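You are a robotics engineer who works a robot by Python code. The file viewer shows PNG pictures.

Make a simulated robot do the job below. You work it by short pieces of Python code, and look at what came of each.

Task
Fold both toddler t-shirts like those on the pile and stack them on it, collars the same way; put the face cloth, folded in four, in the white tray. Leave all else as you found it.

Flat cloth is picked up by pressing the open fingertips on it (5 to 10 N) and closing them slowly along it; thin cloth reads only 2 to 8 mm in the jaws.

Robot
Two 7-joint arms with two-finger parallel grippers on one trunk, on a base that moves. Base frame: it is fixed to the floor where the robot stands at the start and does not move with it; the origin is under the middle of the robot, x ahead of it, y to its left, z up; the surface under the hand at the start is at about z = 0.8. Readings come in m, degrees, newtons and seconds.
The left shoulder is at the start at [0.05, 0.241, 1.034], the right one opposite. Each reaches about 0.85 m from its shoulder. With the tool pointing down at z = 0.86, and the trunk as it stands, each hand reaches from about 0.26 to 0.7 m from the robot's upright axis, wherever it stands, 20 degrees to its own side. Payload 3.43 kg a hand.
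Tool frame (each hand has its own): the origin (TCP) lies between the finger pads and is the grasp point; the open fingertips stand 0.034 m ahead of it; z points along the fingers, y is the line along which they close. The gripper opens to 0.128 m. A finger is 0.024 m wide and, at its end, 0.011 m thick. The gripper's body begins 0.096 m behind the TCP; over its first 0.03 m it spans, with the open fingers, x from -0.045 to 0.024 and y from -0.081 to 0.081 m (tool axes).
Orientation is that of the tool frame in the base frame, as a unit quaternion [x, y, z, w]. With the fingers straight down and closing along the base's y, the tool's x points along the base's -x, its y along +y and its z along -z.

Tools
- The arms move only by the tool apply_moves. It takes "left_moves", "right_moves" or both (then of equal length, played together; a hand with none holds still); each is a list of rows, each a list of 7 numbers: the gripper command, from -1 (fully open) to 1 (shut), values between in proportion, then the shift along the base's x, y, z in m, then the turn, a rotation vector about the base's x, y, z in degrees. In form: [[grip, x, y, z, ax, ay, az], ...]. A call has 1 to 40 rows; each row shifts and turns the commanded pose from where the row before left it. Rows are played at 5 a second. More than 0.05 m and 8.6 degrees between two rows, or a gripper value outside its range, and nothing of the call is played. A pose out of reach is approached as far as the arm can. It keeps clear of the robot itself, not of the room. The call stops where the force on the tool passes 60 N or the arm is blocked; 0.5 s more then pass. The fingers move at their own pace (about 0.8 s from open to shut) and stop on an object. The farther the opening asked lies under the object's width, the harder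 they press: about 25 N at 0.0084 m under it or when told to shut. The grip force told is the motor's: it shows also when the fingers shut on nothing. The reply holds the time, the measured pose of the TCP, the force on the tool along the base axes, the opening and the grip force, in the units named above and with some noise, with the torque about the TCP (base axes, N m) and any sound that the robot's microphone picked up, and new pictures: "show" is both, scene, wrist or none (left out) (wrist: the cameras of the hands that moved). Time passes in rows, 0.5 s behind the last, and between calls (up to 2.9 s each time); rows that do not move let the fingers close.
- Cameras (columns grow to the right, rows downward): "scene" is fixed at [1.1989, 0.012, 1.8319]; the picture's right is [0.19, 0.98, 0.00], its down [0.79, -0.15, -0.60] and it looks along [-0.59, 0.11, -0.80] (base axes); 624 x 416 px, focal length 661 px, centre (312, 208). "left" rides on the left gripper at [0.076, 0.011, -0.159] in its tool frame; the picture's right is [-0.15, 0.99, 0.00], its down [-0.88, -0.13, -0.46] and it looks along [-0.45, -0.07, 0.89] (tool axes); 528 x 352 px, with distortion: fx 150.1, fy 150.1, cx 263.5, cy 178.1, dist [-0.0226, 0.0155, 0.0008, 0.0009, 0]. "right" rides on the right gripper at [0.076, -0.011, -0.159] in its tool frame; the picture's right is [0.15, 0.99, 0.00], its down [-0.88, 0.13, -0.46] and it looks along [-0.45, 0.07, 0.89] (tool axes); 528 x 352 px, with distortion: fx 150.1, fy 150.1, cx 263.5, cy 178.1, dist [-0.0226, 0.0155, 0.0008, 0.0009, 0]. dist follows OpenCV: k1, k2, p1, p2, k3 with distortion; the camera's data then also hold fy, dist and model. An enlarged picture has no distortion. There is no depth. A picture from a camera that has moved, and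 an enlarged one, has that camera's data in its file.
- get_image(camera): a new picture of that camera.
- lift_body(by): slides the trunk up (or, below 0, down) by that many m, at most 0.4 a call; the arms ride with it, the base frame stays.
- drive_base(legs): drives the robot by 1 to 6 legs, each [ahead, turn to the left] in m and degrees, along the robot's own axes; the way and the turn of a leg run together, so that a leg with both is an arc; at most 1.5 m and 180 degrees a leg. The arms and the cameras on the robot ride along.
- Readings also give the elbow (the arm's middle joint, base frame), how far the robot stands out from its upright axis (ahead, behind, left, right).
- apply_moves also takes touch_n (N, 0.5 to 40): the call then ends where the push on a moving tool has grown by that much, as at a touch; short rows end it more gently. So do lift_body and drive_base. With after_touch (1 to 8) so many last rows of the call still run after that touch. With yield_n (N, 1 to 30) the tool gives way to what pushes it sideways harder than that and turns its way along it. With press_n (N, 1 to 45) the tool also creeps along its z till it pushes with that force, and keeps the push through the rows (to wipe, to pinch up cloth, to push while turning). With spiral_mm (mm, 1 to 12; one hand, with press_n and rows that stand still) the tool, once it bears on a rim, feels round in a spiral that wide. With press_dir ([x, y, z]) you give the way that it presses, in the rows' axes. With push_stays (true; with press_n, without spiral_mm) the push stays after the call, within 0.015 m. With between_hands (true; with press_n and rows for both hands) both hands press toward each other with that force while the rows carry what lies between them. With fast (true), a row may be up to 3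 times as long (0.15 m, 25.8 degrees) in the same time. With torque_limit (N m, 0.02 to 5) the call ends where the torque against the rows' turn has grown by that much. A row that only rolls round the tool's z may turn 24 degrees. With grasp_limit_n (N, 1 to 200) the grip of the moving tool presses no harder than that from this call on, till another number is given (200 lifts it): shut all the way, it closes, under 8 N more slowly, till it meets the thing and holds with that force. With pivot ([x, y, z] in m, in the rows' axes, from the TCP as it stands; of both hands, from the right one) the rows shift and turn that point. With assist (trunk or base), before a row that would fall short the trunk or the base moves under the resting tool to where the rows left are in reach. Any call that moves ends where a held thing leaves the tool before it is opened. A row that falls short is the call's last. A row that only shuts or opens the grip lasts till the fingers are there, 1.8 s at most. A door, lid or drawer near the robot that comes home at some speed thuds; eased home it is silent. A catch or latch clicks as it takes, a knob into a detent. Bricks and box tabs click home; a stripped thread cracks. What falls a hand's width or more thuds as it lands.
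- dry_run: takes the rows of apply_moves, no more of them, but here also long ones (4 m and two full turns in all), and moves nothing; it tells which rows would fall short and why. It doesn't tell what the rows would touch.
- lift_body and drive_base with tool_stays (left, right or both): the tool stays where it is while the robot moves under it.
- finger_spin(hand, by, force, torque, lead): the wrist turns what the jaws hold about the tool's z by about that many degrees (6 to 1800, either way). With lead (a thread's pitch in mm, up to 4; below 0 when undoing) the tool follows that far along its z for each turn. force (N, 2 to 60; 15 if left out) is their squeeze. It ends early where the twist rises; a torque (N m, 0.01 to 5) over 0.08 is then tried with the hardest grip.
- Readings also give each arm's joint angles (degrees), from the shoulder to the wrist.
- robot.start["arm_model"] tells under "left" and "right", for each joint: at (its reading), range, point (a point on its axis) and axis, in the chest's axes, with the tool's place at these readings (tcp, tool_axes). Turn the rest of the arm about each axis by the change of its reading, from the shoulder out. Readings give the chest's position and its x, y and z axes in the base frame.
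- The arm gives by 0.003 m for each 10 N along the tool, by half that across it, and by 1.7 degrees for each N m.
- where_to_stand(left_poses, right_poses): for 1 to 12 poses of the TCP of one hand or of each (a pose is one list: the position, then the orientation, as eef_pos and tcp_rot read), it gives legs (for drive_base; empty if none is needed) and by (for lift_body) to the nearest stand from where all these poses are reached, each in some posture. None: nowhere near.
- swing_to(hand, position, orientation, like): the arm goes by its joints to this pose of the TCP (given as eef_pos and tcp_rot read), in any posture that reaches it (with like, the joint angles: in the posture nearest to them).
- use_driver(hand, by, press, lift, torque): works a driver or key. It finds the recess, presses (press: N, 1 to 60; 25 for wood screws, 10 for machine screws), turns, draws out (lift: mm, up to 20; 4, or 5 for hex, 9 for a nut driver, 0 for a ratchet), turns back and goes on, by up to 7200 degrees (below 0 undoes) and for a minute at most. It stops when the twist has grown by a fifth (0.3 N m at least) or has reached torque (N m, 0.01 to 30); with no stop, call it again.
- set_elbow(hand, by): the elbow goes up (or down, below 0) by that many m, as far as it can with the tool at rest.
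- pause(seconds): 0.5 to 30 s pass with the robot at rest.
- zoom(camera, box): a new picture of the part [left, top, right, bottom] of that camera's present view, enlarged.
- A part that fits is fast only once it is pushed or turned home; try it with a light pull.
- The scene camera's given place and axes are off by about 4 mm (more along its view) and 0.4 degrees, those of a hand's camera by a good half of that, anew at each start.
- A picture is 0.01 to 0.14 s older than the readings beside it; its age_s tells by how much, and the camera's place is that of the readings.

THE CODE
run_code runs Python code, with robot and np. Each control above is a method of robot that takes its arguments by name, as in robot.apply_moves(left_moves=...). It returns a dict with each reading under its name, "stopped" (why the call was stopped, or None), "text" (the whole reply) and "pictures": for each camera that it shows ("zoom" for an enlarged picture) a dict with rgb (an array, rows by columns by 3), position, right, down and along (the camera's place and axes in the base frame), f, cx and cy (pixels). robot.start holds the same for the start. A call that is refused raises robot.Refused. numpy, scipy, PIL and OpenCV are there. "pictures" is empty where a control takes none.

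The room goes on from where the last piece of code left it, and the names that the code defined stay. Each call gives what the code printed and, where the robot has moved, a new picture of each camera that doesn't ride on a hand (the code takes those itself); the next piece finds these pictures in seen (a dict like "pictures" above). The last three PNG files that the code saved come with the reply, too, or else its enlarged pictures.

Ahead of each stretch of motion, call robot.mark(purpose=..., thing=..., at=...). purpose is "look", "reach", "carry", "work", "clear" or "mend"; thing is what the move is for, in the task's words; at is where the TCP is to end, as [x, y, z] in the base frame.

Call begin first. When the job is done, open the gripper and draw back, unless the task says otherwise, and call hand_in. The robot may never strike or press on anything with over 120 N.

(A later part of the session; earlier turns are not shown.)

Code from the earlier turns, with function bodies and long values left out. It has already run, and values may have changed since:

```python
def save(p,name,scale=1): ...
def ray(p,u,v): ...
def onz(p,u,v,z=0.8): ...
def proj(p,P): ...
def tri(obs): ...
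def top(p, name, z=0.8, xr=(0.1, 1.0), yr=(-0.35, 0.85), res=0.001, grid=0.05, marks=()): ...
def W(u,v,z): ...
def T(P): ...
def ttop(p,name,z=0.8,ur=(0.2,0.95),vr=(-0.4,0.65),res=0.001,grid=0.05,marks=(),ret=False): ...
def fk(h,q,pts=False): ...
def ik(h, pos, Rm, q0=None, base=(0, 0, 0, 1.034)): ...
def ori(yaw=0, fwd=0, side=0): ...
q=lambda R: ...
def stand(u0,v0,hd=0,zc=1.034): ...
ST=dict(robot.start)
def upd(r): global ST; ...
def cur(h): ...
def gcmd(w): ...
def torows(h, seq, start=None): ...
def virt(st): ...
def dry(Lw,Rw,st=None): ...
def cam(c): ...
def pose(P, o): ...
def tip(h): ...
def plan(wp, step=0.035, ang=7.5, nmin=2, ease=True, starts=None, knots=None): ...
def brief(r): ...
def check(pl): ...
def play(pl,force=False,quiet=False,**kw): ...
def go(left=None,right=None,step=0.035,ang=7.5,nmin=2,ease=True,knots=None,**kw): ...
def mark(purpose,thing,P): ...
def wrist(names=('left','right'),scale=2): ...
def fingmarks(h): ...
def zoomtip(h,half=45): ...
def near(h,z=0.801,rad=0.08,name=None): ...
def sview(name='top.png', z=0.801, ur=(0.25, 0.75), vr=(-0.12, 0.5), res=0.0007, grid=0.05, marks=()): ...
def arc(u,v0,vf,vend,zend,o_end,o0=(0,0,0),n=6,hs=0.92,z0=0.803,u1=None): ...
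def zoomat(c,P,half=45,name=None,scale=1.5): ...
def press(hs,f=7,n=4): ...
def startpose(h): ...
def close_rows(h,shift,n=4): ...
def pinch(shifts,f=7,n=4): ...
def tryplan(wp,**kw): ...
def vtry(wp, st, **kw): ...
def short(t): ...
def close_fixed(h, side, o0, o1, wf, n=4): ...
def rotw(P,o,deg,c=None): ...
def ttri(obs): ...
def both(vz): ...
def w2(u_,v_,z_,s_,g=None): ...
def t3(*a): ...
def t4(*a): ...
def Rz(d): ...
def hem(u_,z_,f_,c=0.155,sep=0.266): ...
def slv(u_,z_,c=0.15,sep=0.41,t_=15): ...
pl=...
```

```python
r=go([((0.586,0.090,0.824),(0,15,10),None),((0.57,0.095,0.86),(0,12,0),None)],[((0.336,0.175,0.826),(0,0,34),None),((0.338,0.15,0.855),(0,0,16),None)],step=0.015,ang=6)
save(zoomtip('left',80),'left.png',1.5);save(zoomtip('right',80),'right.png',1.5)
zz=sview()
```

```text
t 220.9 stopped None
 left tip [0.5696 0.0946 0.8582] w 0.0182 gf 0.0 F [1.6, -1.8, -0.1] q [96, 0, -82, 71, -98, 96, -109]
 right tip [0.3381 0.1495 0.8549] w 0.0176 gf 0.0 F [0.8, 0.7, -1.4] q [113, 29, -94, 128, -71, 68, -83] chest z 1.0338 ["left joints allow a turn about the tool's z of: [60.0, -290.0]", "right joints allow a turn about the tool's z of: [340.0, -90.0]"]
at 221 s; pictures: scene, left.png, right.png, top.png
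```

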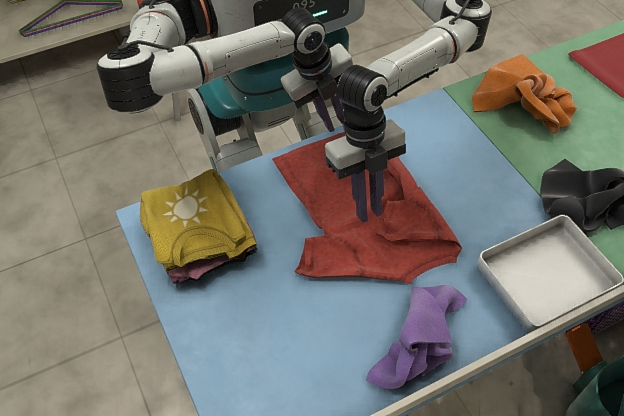

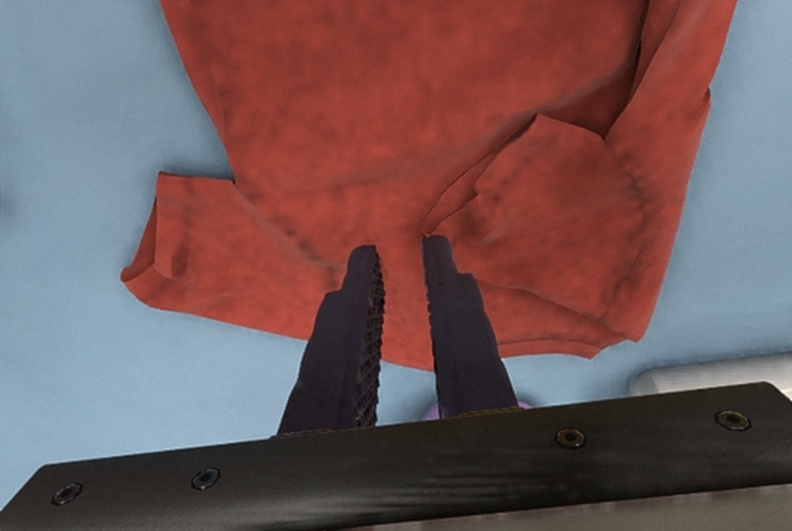

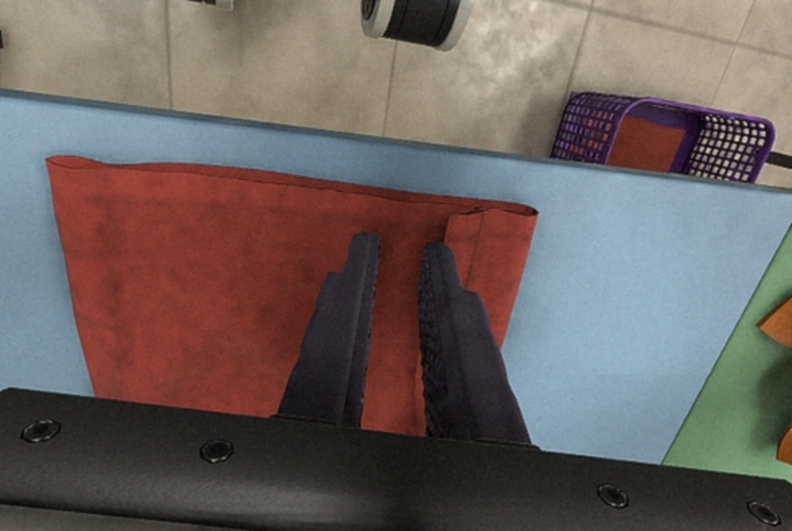

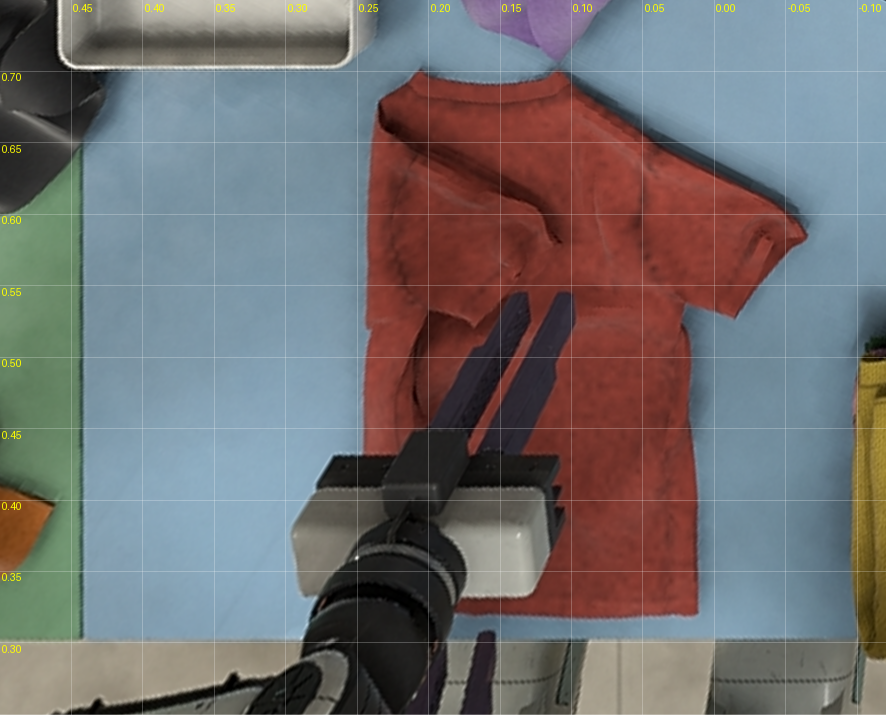

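```python
Lw=[((0.53,0.19,0.88),(0,5,0),0.033),((0.39,0.18,0.885),(0,0,0),None),((0.34,0.05,0.855),(0,0,2),None),((0.336,0.025,0.815),(0,0,2),None)]
Rw=[((0.37,0.0,0.89),(0,0,5),0.04),((0.50,-0.06,0.90),(0,0,2),None),((0.585,-0.05,0.86),(0,0,2),None),((0.594,-0.046,0.825),(0,0,2),None)]
print(short(tryplan({'left':Lw,'right':Rw},step=0.04)))
mark('reach','red t-shirt, right sleeve and hem corner',(0.594,-0.046,0.803))
r=go(Lw,Rw,step=0.04)
near('left',z=0.803);near('right',z=0.805); zz=sview()
```

```text
every row is in reach n=15
t 224.4 stopped None
 left tip [0.3354 0.0242 0.8131] w 0.0330 gf 0.1 F [0.8, -1.5, 0.6] q [99, -12, -88, 93, -80, 91, -75]
 right tip [ 0.5942 -0.0466  0.8237] w 0.0394 gf 0.0 F [-2.0, 0.9, -0.4] q [104, 33, -101, 77, -76, 88, -138] chest z 1.0335 ["left joints allow a turn about the tool's z of: [90.0, -250.0]", "right joints allow a turn about the tool's z of: [320.0, -30.0]"]
at 224 s; pictures: scene, left_near.png, right_near.png, top.png
```

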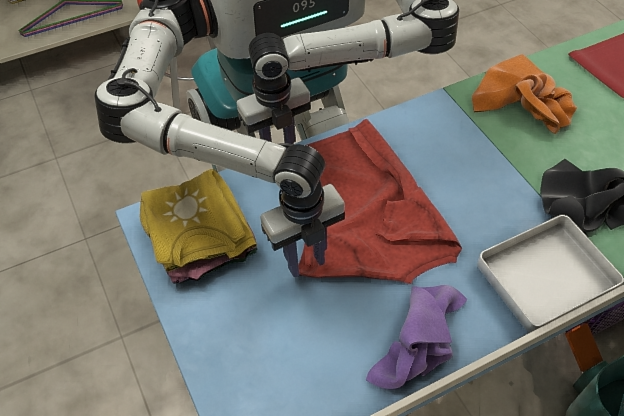

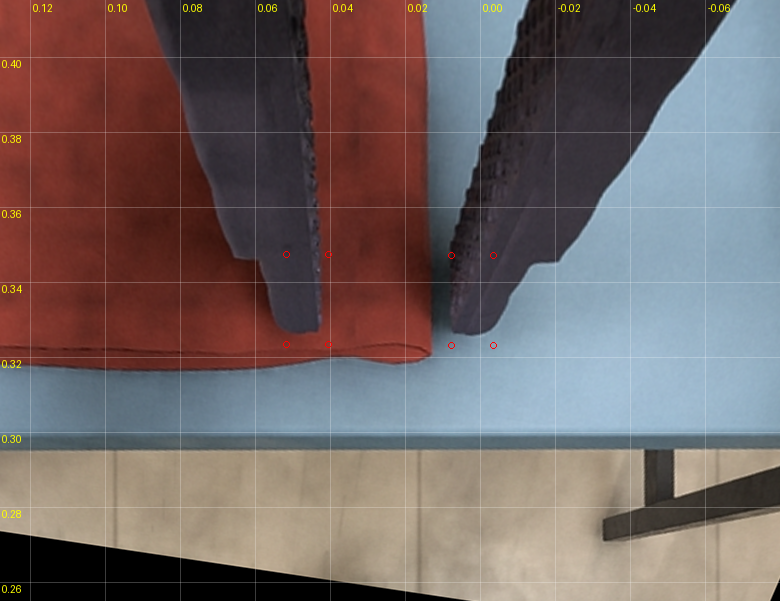

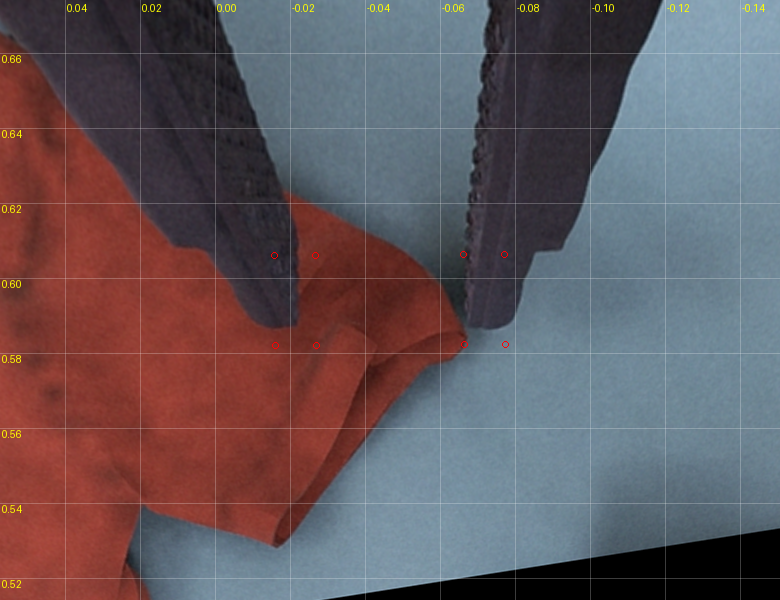

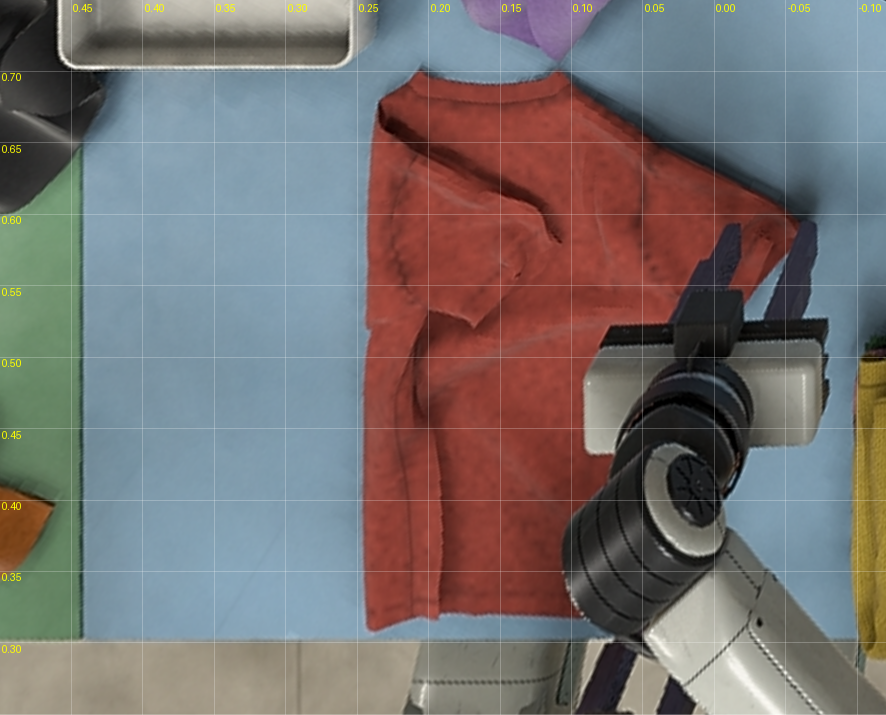

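```python
r=go([((0.337,0.027,0.804),(0,0,2),None)],[((0.592,-0.047,0.804),(0,0,2),None)],step=0.012,quiet=True)
press(['left','right'],f=6,n=4)
r=pinch({'left':(0,0.014,0),'right':(0,0.017,0)},f=6,n=3)
mark('work','fold the red t-shirt, right side',(0.592,0.19,0.82))
tl,tr=tip('left'),tip('right')
r=go([((tl[0],tl[1],0.806),(0,0,2),None)],[((tr[0],tr[1],0.806),(0,0,2),None)],nmin=2)
save(zoomtip('left',35),'left.png',1.5);save(zoomtip('right',35),'right.png',1.5); zz=sview()
```

```text
t 226.3 stopped None
 left tip [0.3369 0.0275 0.8021] w 0.0330 gf 0.2 F [1.4, -0.3, 4.8] q [98, -11, -89, 94, -82, 90, -75]
 right tip [ 0.5924 -0.0479  0.8014] w 0.0397 gf 0.1 F [-1.6, -1.0, 6.5] q [102, 34, -102, 78, -78, 86, -138] chest z 1.0336 ["left joints allow a turn about the tool's z of: [90.0, -250.0]", "right joints allow a turn about the tool's z of: [320.0, -30.0]"]
t 227.9 stopped None
 left tip [0.3367 0.0407 0.8023] w 0.0035 gf 25.3 F [1.3, -2.1, 5.5] q [98, -8, -89, 97, -81, 90, -75]
 right tip [ 0.5921 -0.0308  0.8015] w 0.0035 gf 11.2 F [-1.2, 0.1, 3.8] q [101, 32, -101, 78, -78, 86, -136] chest z 1.0335 ["left joints allow a turn about the tool's z of: [90.0, -250.0]", "right joints allow a turn about the tool's z of: [320.0, -30.0]"]
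t 228.7 stopped None
 left tip [0.337  0.0419 0.8059] w 0.0035 gf 25.0 F [0.2, -1.9, -0.4] q [99, -9, -89, 97, -81, 91, -75]
 right tip [ 0.5921 -0.0309  0.8029] w 0.0032 gf 11.2 F [-1.3, 1.5, -1.0] q [102, 32, -101, 78, -78, 86, -135] chest z 1.0334 ["left joints allow a turn about the tool's z of: [90.0, -250.0]", "right joints allow a turn about the tool's z of: [320.0, -30.0]"]
at 229 s; pictures: scene, left.png, right.png, top.png
```

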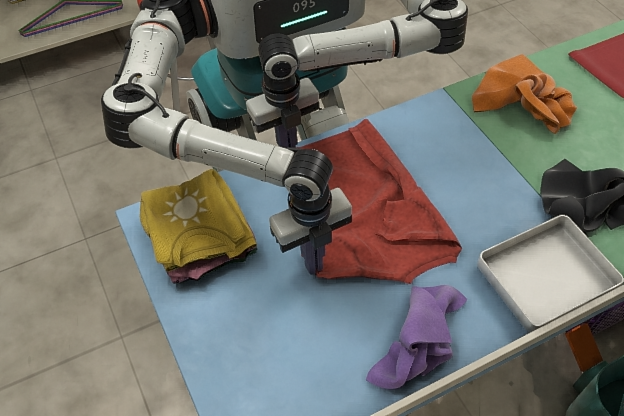

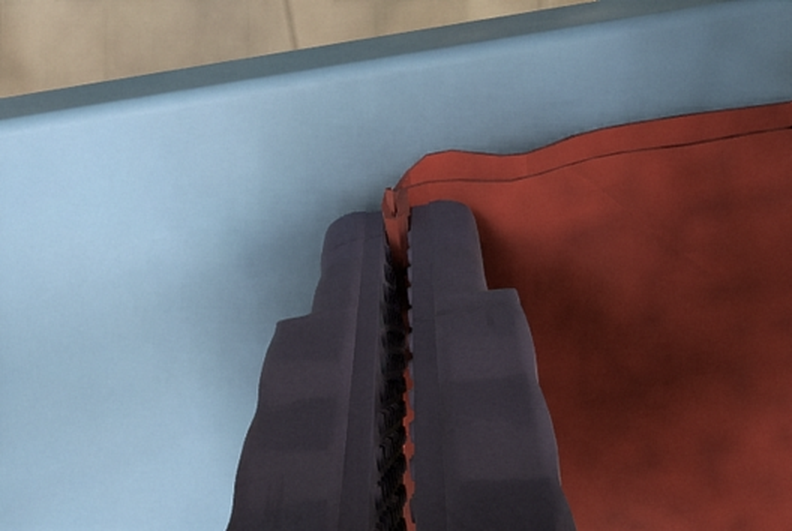

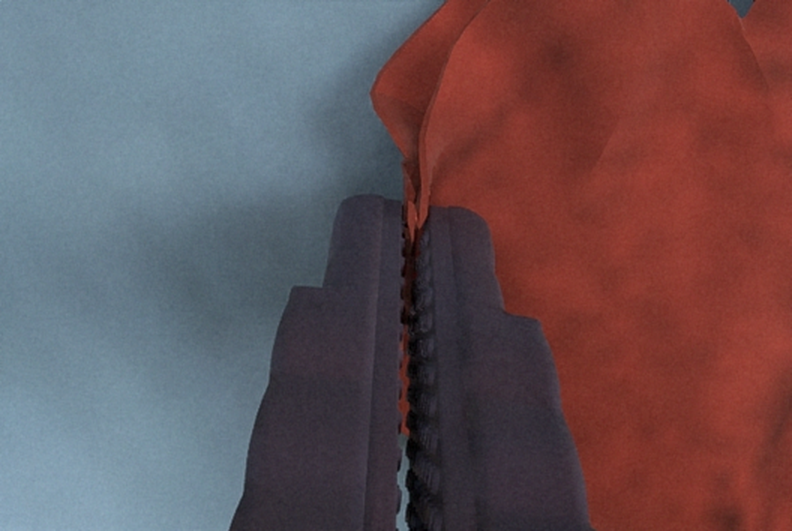

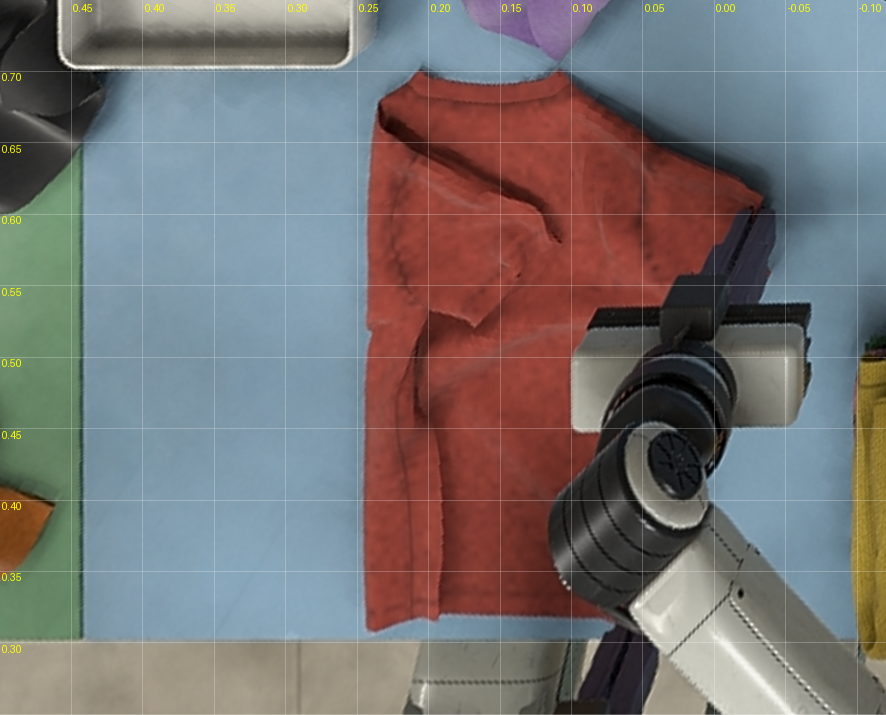

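```python
pl=plan({'right':arc(0.592,-0.031,0.080,0.190,0.822,(0,20,-20),z0=0.805),'left':arc(0.337,0.042,0.080,0.119,0.815,(0,0,-40),z0=0.806,hs=0.85)},step=0.022)
print(len(pl['left'][0]),check(pl))
r=play(pl)
save(zoomtip('left',60),'left.png',1.5);save(zoomtip('right',70),'right.png',1.5)
zz=sview()
```

```text
18 every row is in reach
t 232.9 stopped None
 left tip [0.3377 0.12   0.8145] w 0.0032 gf 25.0 F [3.3, -2.1, -0.1] q [77, 43, -79, 137, -97, 58, -87]
 right tip [0.5927 0.1903 0.8221] w 0.0032 gf 11.4 F [0.5, 0.3, 1.4] q [106, -14, -109, 61, -90, 91, -111] chest z 1.0331 ["left joints allow a turn about the tool's z of: [80.0, -260.0]", "right joints allow a turn about the tool's z of: [280.0, -60.0]"]
at 233 s; pictures: scene, left.png, right.png, top.png
```

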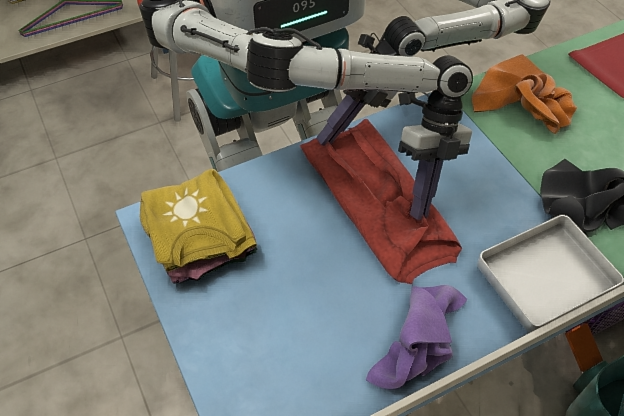

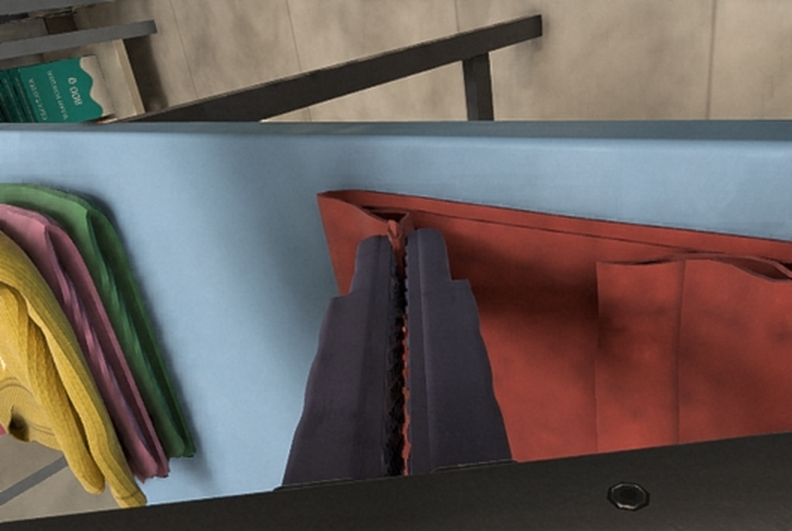

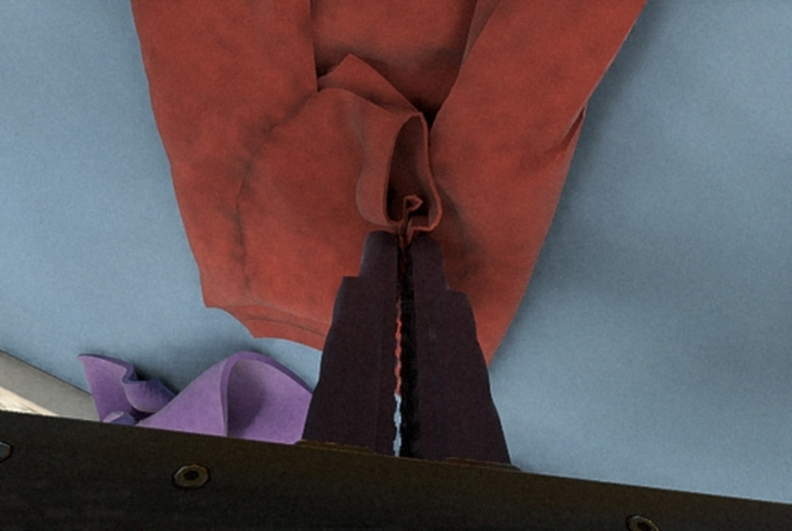

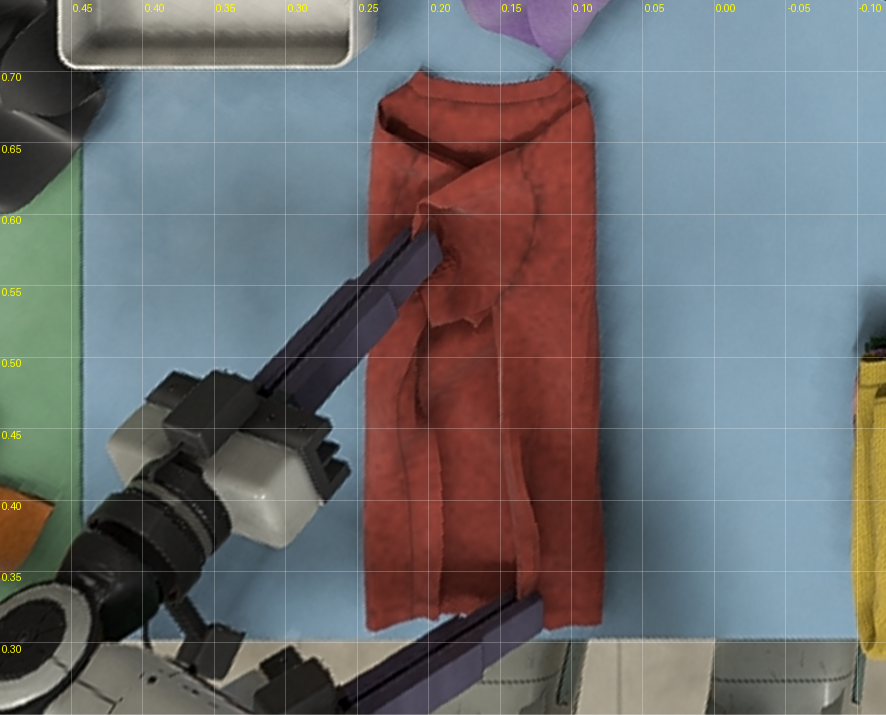

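```python
mark('clear','red t-shirt, right side',(0.59,0.24,0.87))
r=go([((0.337,0.121,0.819),(0,0,-38),0.018)],[((0.592,0.193,0.825),(0,20,-16),0.018)],nmin=2,quiet=True)
r=go([((0.338,0.15,0.826),(0,0,-30),None),((0.345,0.21,0.86),(0,0,-15),None)],[((0.590,0.23,0.827),(0,20,-3),None),((0.58,0.225,0.87),(0,18,4),None)],step=0.015,ang=6)
save(zoomtip('left',80),'left.png',1.5);save(zoomtip('right',80),'right.png',1.5)
zz=sview()
```

```text
t 236.2 stopped None
 left tip [0.3451 0.2108 0.8596] w 0.0182 gf 0.1 F [0.7, -1.7, 0.1] q [95, 40, -76, 132, -76, 85, -86]
 right tip [0.5807 0.2254 0.8696] w 0.0182 gf 0.0 F [0.3, 1.8, 0.6] q [108, 0, -98, 75, -87, 80, -105] chest z 1.0361 ["left joints allow a turn about the tool's z of: [90.0, -310.0]", "right joints allow a turn about the tool's z of: [280.0, -60.0]"]
at 236 s; pictures: scene, left.png, right.png, top.png
```

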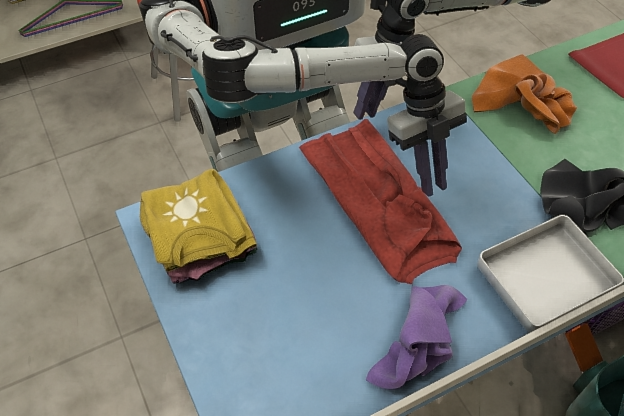

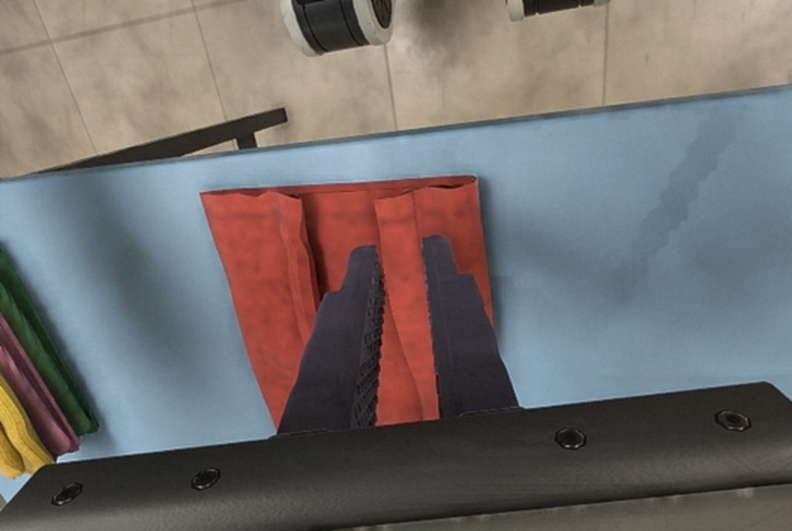

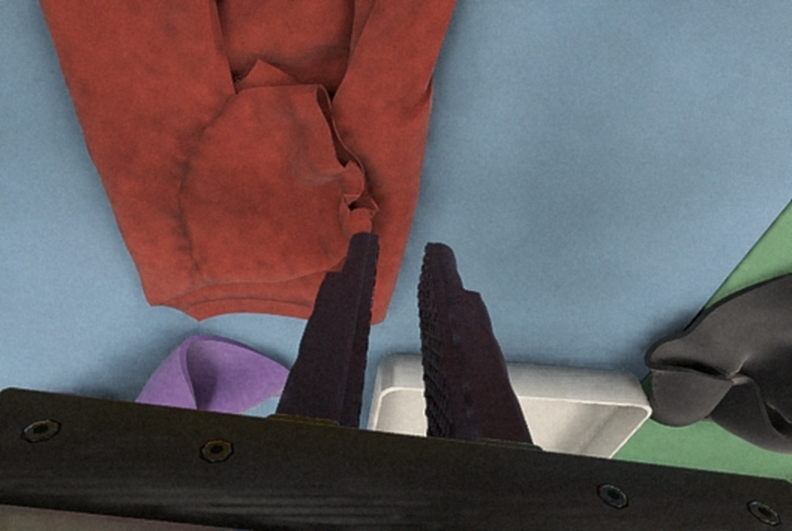

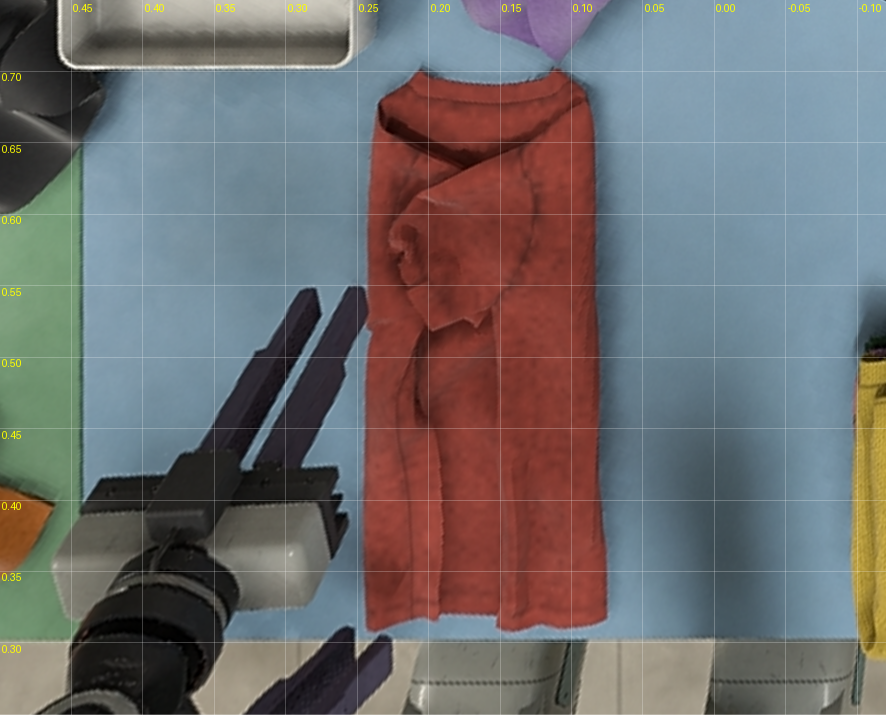

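```python
p=cam('scene'); save(p,'s.png',2)
sview('top.png',0.803,(0.25,0.92),(-0.35,0.5),0.001,[])
```

```text
at 236 s; pictures: s.png, top.png
```

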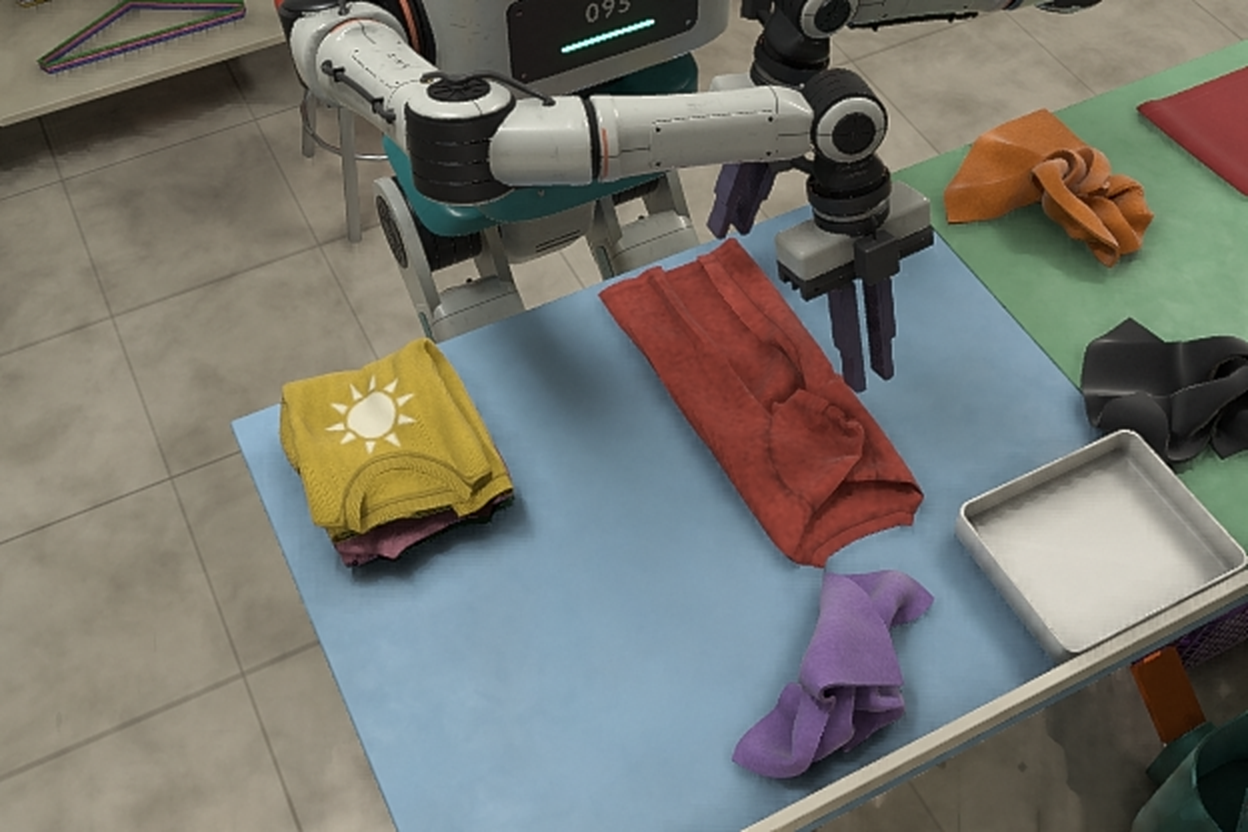

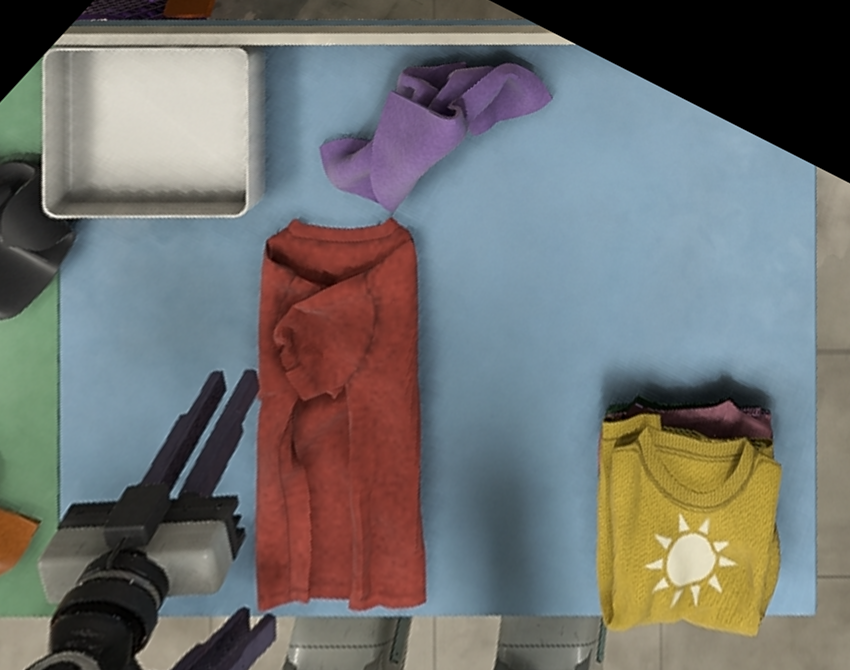

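```python
sview('hem.png',0.803,(0.28,0.40),(0.04,0.28),0.00025,0.02)
near('left',0.803,0.09)
gl=((0.331,0.221,0.815),(90,0,-15),0.04); gr=((0.331,0.101,0.815),(-90,0,15),0.04)
wp={'left':[((0.34,0.225,0.86),(60,0,-15),0.03),((0.331,0.221,0.84),(90,0,-15),0.04),gl,((0.34,0.221,0.92),(90,0,-15),None),((0.36,0.221,1.0),(90,-5,-15),None),((0.47,0.221,0.96),(90,-20,-15),None),((0.55,0.221,0.82),(90,-35,-15),None)],
    'right':[((0.42,0.11,0.87),(-60,5,15),0.03),((0.331,0.101,0.84),(-90,0,15),0.04),gr,((0.34,0.101,0.92),(-90,0,15),None),((0.36,0.101,1.0),(-90,-5,15),None),((0.47,0.101,0.96),(-90,-20,15),None),((0.55,0.101,0.82),(-90,-35,15),None)]}
print(tryplan(wp))
print(ST['text'] if 'text' in ST else ST.keys())
```

```text
(31, 'left hand would fall short: row 30, 31 (row 30: joint 6 at its end (1 is at the shoulder); short by 0.005 m and 1.0 degrees; no clear posture reaches the last pose from here; it does with the base 0.2 m ahead and 0.0 to the left and the trunk moved by 0.15; it does with the tool turned by [4.0, -14.0, 4.0] degrees about the base axes; with assist the robot looks for a place from which the rows are in reach)\nright hand would fall short: row 30, 31 (row 30: joint 6 at its end (1 is at the shoulder); short by 0.009 m and 1.0 degrees; no clear posture reaches the last pose from here; it does with the base 0.1 m ahead and 0.0 to the left; it does with the tool turned by [21.0, -12.0, -17.0] degrees about the base axes; with assist the robot looks for a place from which the rows are in reach)')
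time_s: 236.2
left_eef_pos: [0.2712, 0.3061, 0.8925]
left_tcp_rot: [-0.141, 0.982, -0.128, 0.018]
left_wrist_force: [0.7, -1.7, 0.1]
left_ft_torque: [0.28, 0.16, 0.11]
left_gripper_width: 0.0182
left_finger_force: 0.1
left_joint angles: [95.1, 39.7, -76.0, 131.9, -76.4, 85.2, -85.8]
left_elbow: [0.174, 0.648, 1.063]
right_eef_pos: [0.4867, 0.3719, 0.9019]
right_tcp_rot: [-0.132, 0.979, 0.053, 0.148]
right_wrist_force: [0.3, 1.8, 0.6]
right_ft_torque: [-0.36, 0.0, -0.09]
right_gripper_width: 0.0182
right_finger_force: 0.0
right_joint angles: [108.2, 0.4, -97.5, 74.9, -86.7, 79.5, -104.6]
right_elbow: [0.397, 0.038, 1.13]
left joints allow a turn about the tool's z of: [90.0, -310.0]
right joints allow a turn about the tool's z of: [280.0, -60.0]
trunk travel left (down, up): [-0.205, 0.196]
robot x, y, heading: [0.0028, 0.1577, 15.9]
stands out: [0.55, 0.28, 0.49, 0.29]
chest position: [0.0034, 0.1578, 1.0361]
chest axes: [[0.961, 0.2766, -0.0001], [-0.2766, 0.961, -0.0001], [0.0, 0.0001, 1.0]]
at 236 s; pictures: scene, hem.png, left_near.png
```

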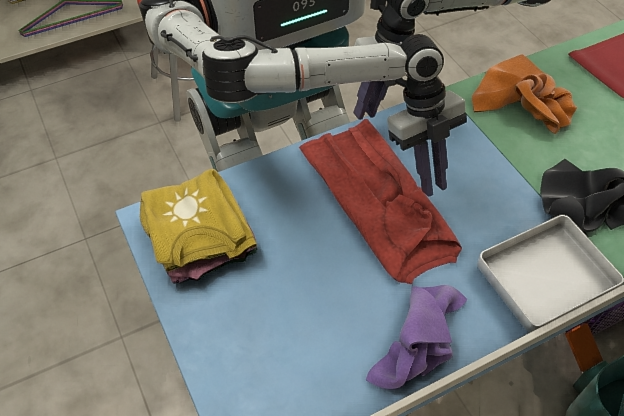

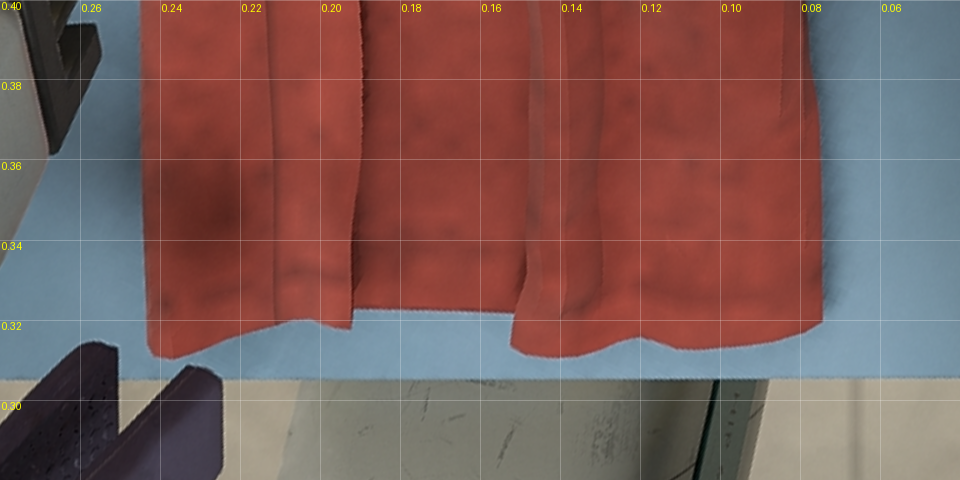

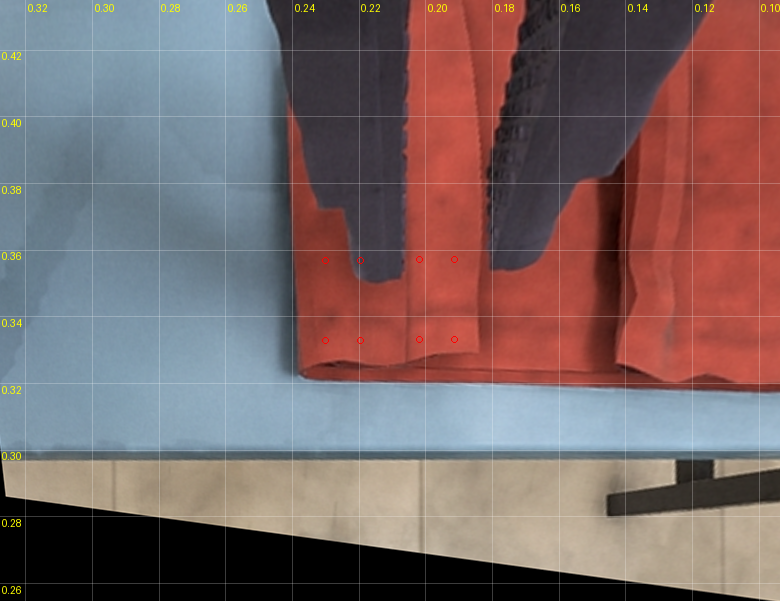

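```python
gl=(0.335,0.218,0.820); gr=(0.333,0.098,0.820)
wp={'left':[((0.34,0.222,0.858),(50,2,-15),0.03),((0.335,0.218,0.84),(88,4,-15),0.038),(gl,(90,4,-15),0.038)],
    'right':[((0.46,0.13,0.865),(-45,10,14),0.03),((0.345,0.098,0.84),(-88,4,15),0.038),(gr,(-90,4,15),0.038)]}
print(tryplan(wp))
mark('reach','red t-shirt hem corners',(0.335,0.218,0.803))
go(**wp)
near('left',0.803,0.06); near('right',0.803,0.06)
```

```text
(16, 'every row is in reach')
t 240.0 stopped None
 left tip [0.3352 0.2188 0.8191] w 0.0384 gf 0.1 F [1.3, -1.0, 0.7] q [98, 43, -87, 140, -85, 77, 8]
 right tip [0.333  0.0982 0.8194] w 0.0384 gf 0.1 F [-0.1, 1.5, 0.7] q [112, 39, -100, 139, -82, 66, 10] chest z 1.0347 ["left joints allow a turn about the tool's z of: [180.0, -160.0]", "right joints allow a turn about the tool's z of: [220.0, -180.0]"]
at 240 s; pictures: scene, left_near.png, right_near.png
```

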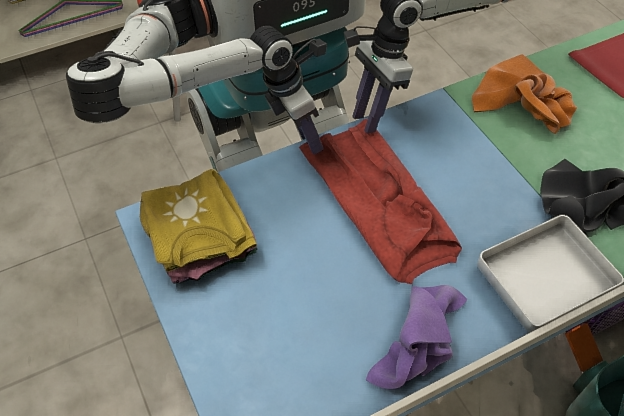

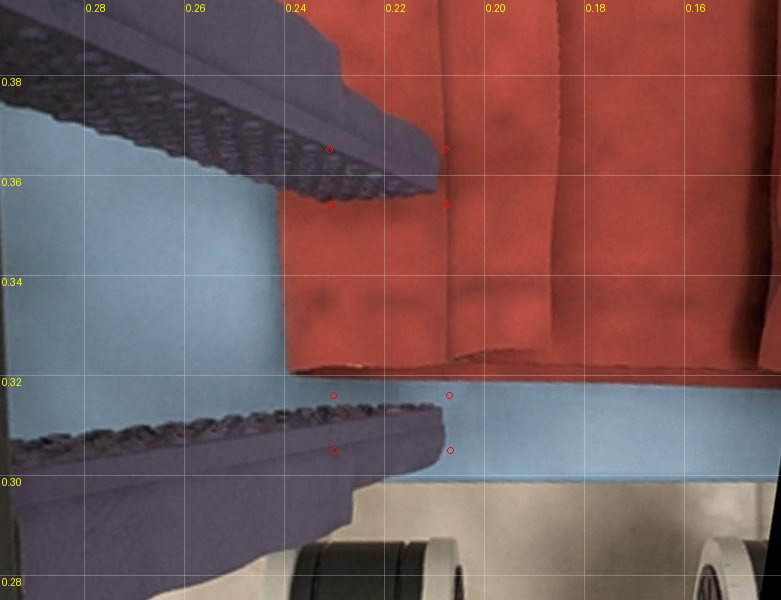

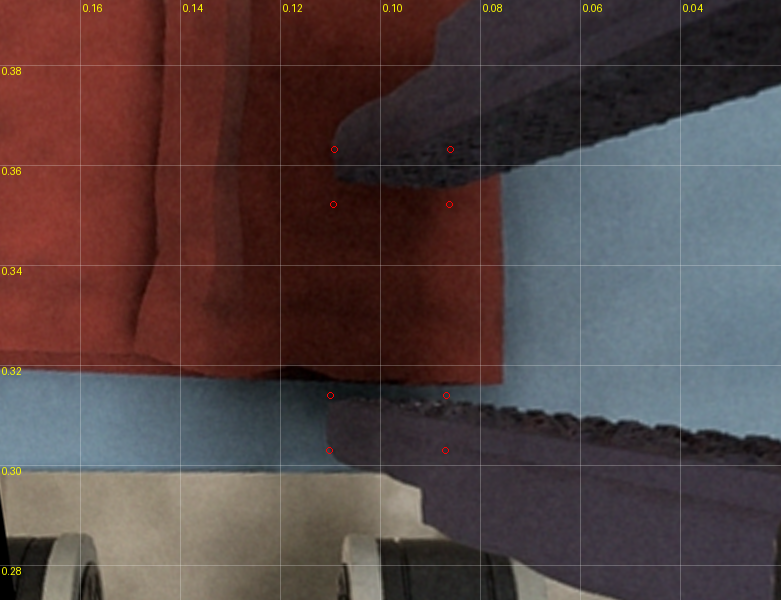

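```python
go(left=[((0.335,0.218,0.807),(90,4,-15),None)],right=[((0.332,0.098,0.807),(-90,4,15),None)],quiet=True)
press(['left','right'],6,4)
pinch({'left':(0.016,0,0),'right':(0.016,0,0)},6,4)
near('left',0.803,0.06); near('right',0.803,0.06)
```

```text
t 241.9 stopped None
 left tip [0.335  0.2182 0.8057] w 0.0384 gf 0.0 F [0.3, -0.1, 5.1] q [96, 43, -89, 140, -88, 76, 8]
 right tip [0.3328 0.0997 0.8045] w 0.0381 gf 0.1 F [-0.9, -0.2, 4.8] q [110, 38, -101, 139, -86, 65, 12] chest z 1.0348 ["left joints allow a turn about the tool's z of: [180.0, -160.0]", "right joints allow a turn about the tool's z of: [160.0, -180.0]"]
t 243.3 stopped None
 left tip [0.3502 0.2176 0.8065] w 0.0067 gf 11.2 F [-0.3, -2.1, 7.4] q [96, 43, -88, 137, -88, 76, 6]
 right tip [0.3471 0.1    0.8052] w 0.0070 gf 9.6 F [-2.2, -0.6, 4.8] q [109, 38, -101, 137, -85, 65, 8] chest z 1.0347 ["left joints allow a turn about the tool's z of: [170.0, -160.0]", "right joints allow a turn about the tool's z of: [210.0, -180.0]"]
at 243 s; pictures: scene, left_near.png, right_near.png
```

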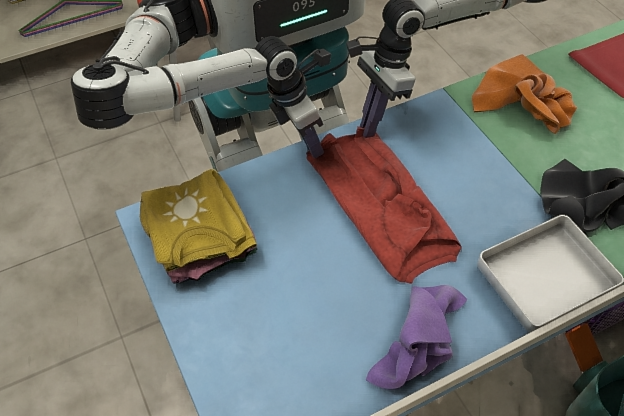

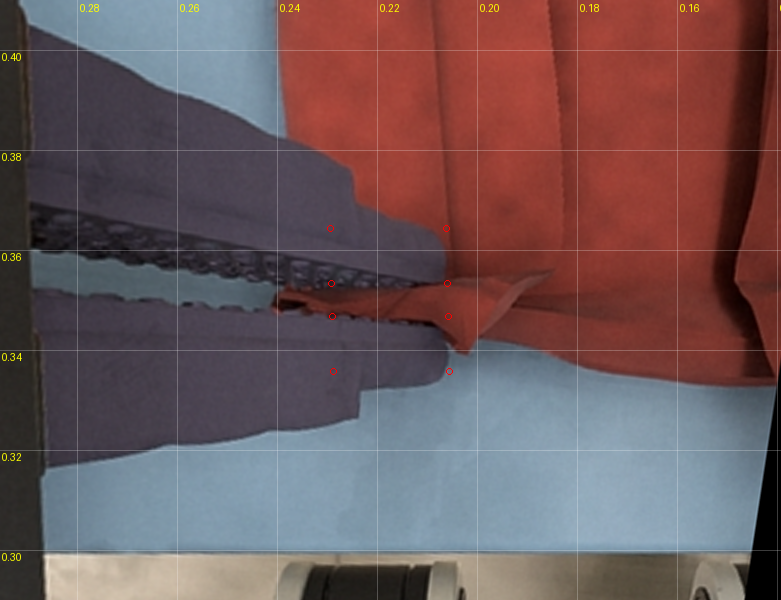

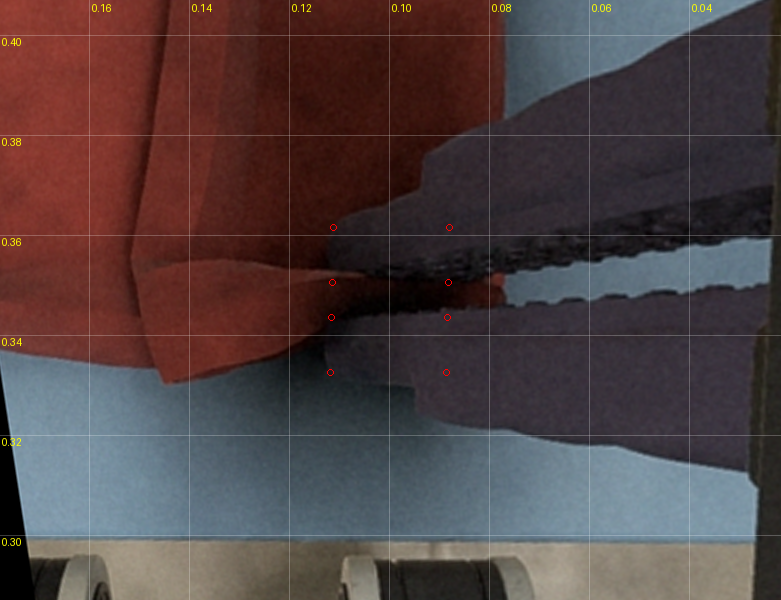

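```python
mark('work','red t-shirt: fold hem onto collar',(0.535,0.219,0.815))
go(left=[((0.353,0.2185,0.86),(90,0,-15),None),((0.365,0.219,0.93),(90,-4,-15),None),((0.385,0.219,0.98),(90,-8,-15),None)],
   right=[((0.351,0.099,0.86),(-90,0,15),None),((0.364,0.099,0.93),(-90,-4,15),None),((0.385,0.099,0.98),(-90,-8,15),None)],step=0.028)
sview('top.png',0.803,(0.28,0.78),(-0.05,0.35),0.0006,0.05)
a=zoomtip('left',45); save(a,'l.png',1.3); b=zoomtip('right',45); save(b,'r.png',1.3)
```

```text
t 245.4 stopped None
 left tip [0.386  0.2196 0.9801] w 0.0048 gf 25.2 F [1.7, -0.1, -1.0] q [110, 36, -75, 106, -54, 97, -11]
 right tip [0.3861 0.0986 0.979 ] w 0.0048 gf 24.8 F [-0.9, 0.5, -1.6] q [119, 34, -86, 105, -49, 90, -15] chest z 1.0333 ["left joints allow a turn about the tool's z of: [170.0, -230.0]", "right joints allow a turn about the tool's z of: [230.0, -170.0]"]
at 245 s; pictures: scene, top.png, l.png, r.png
```

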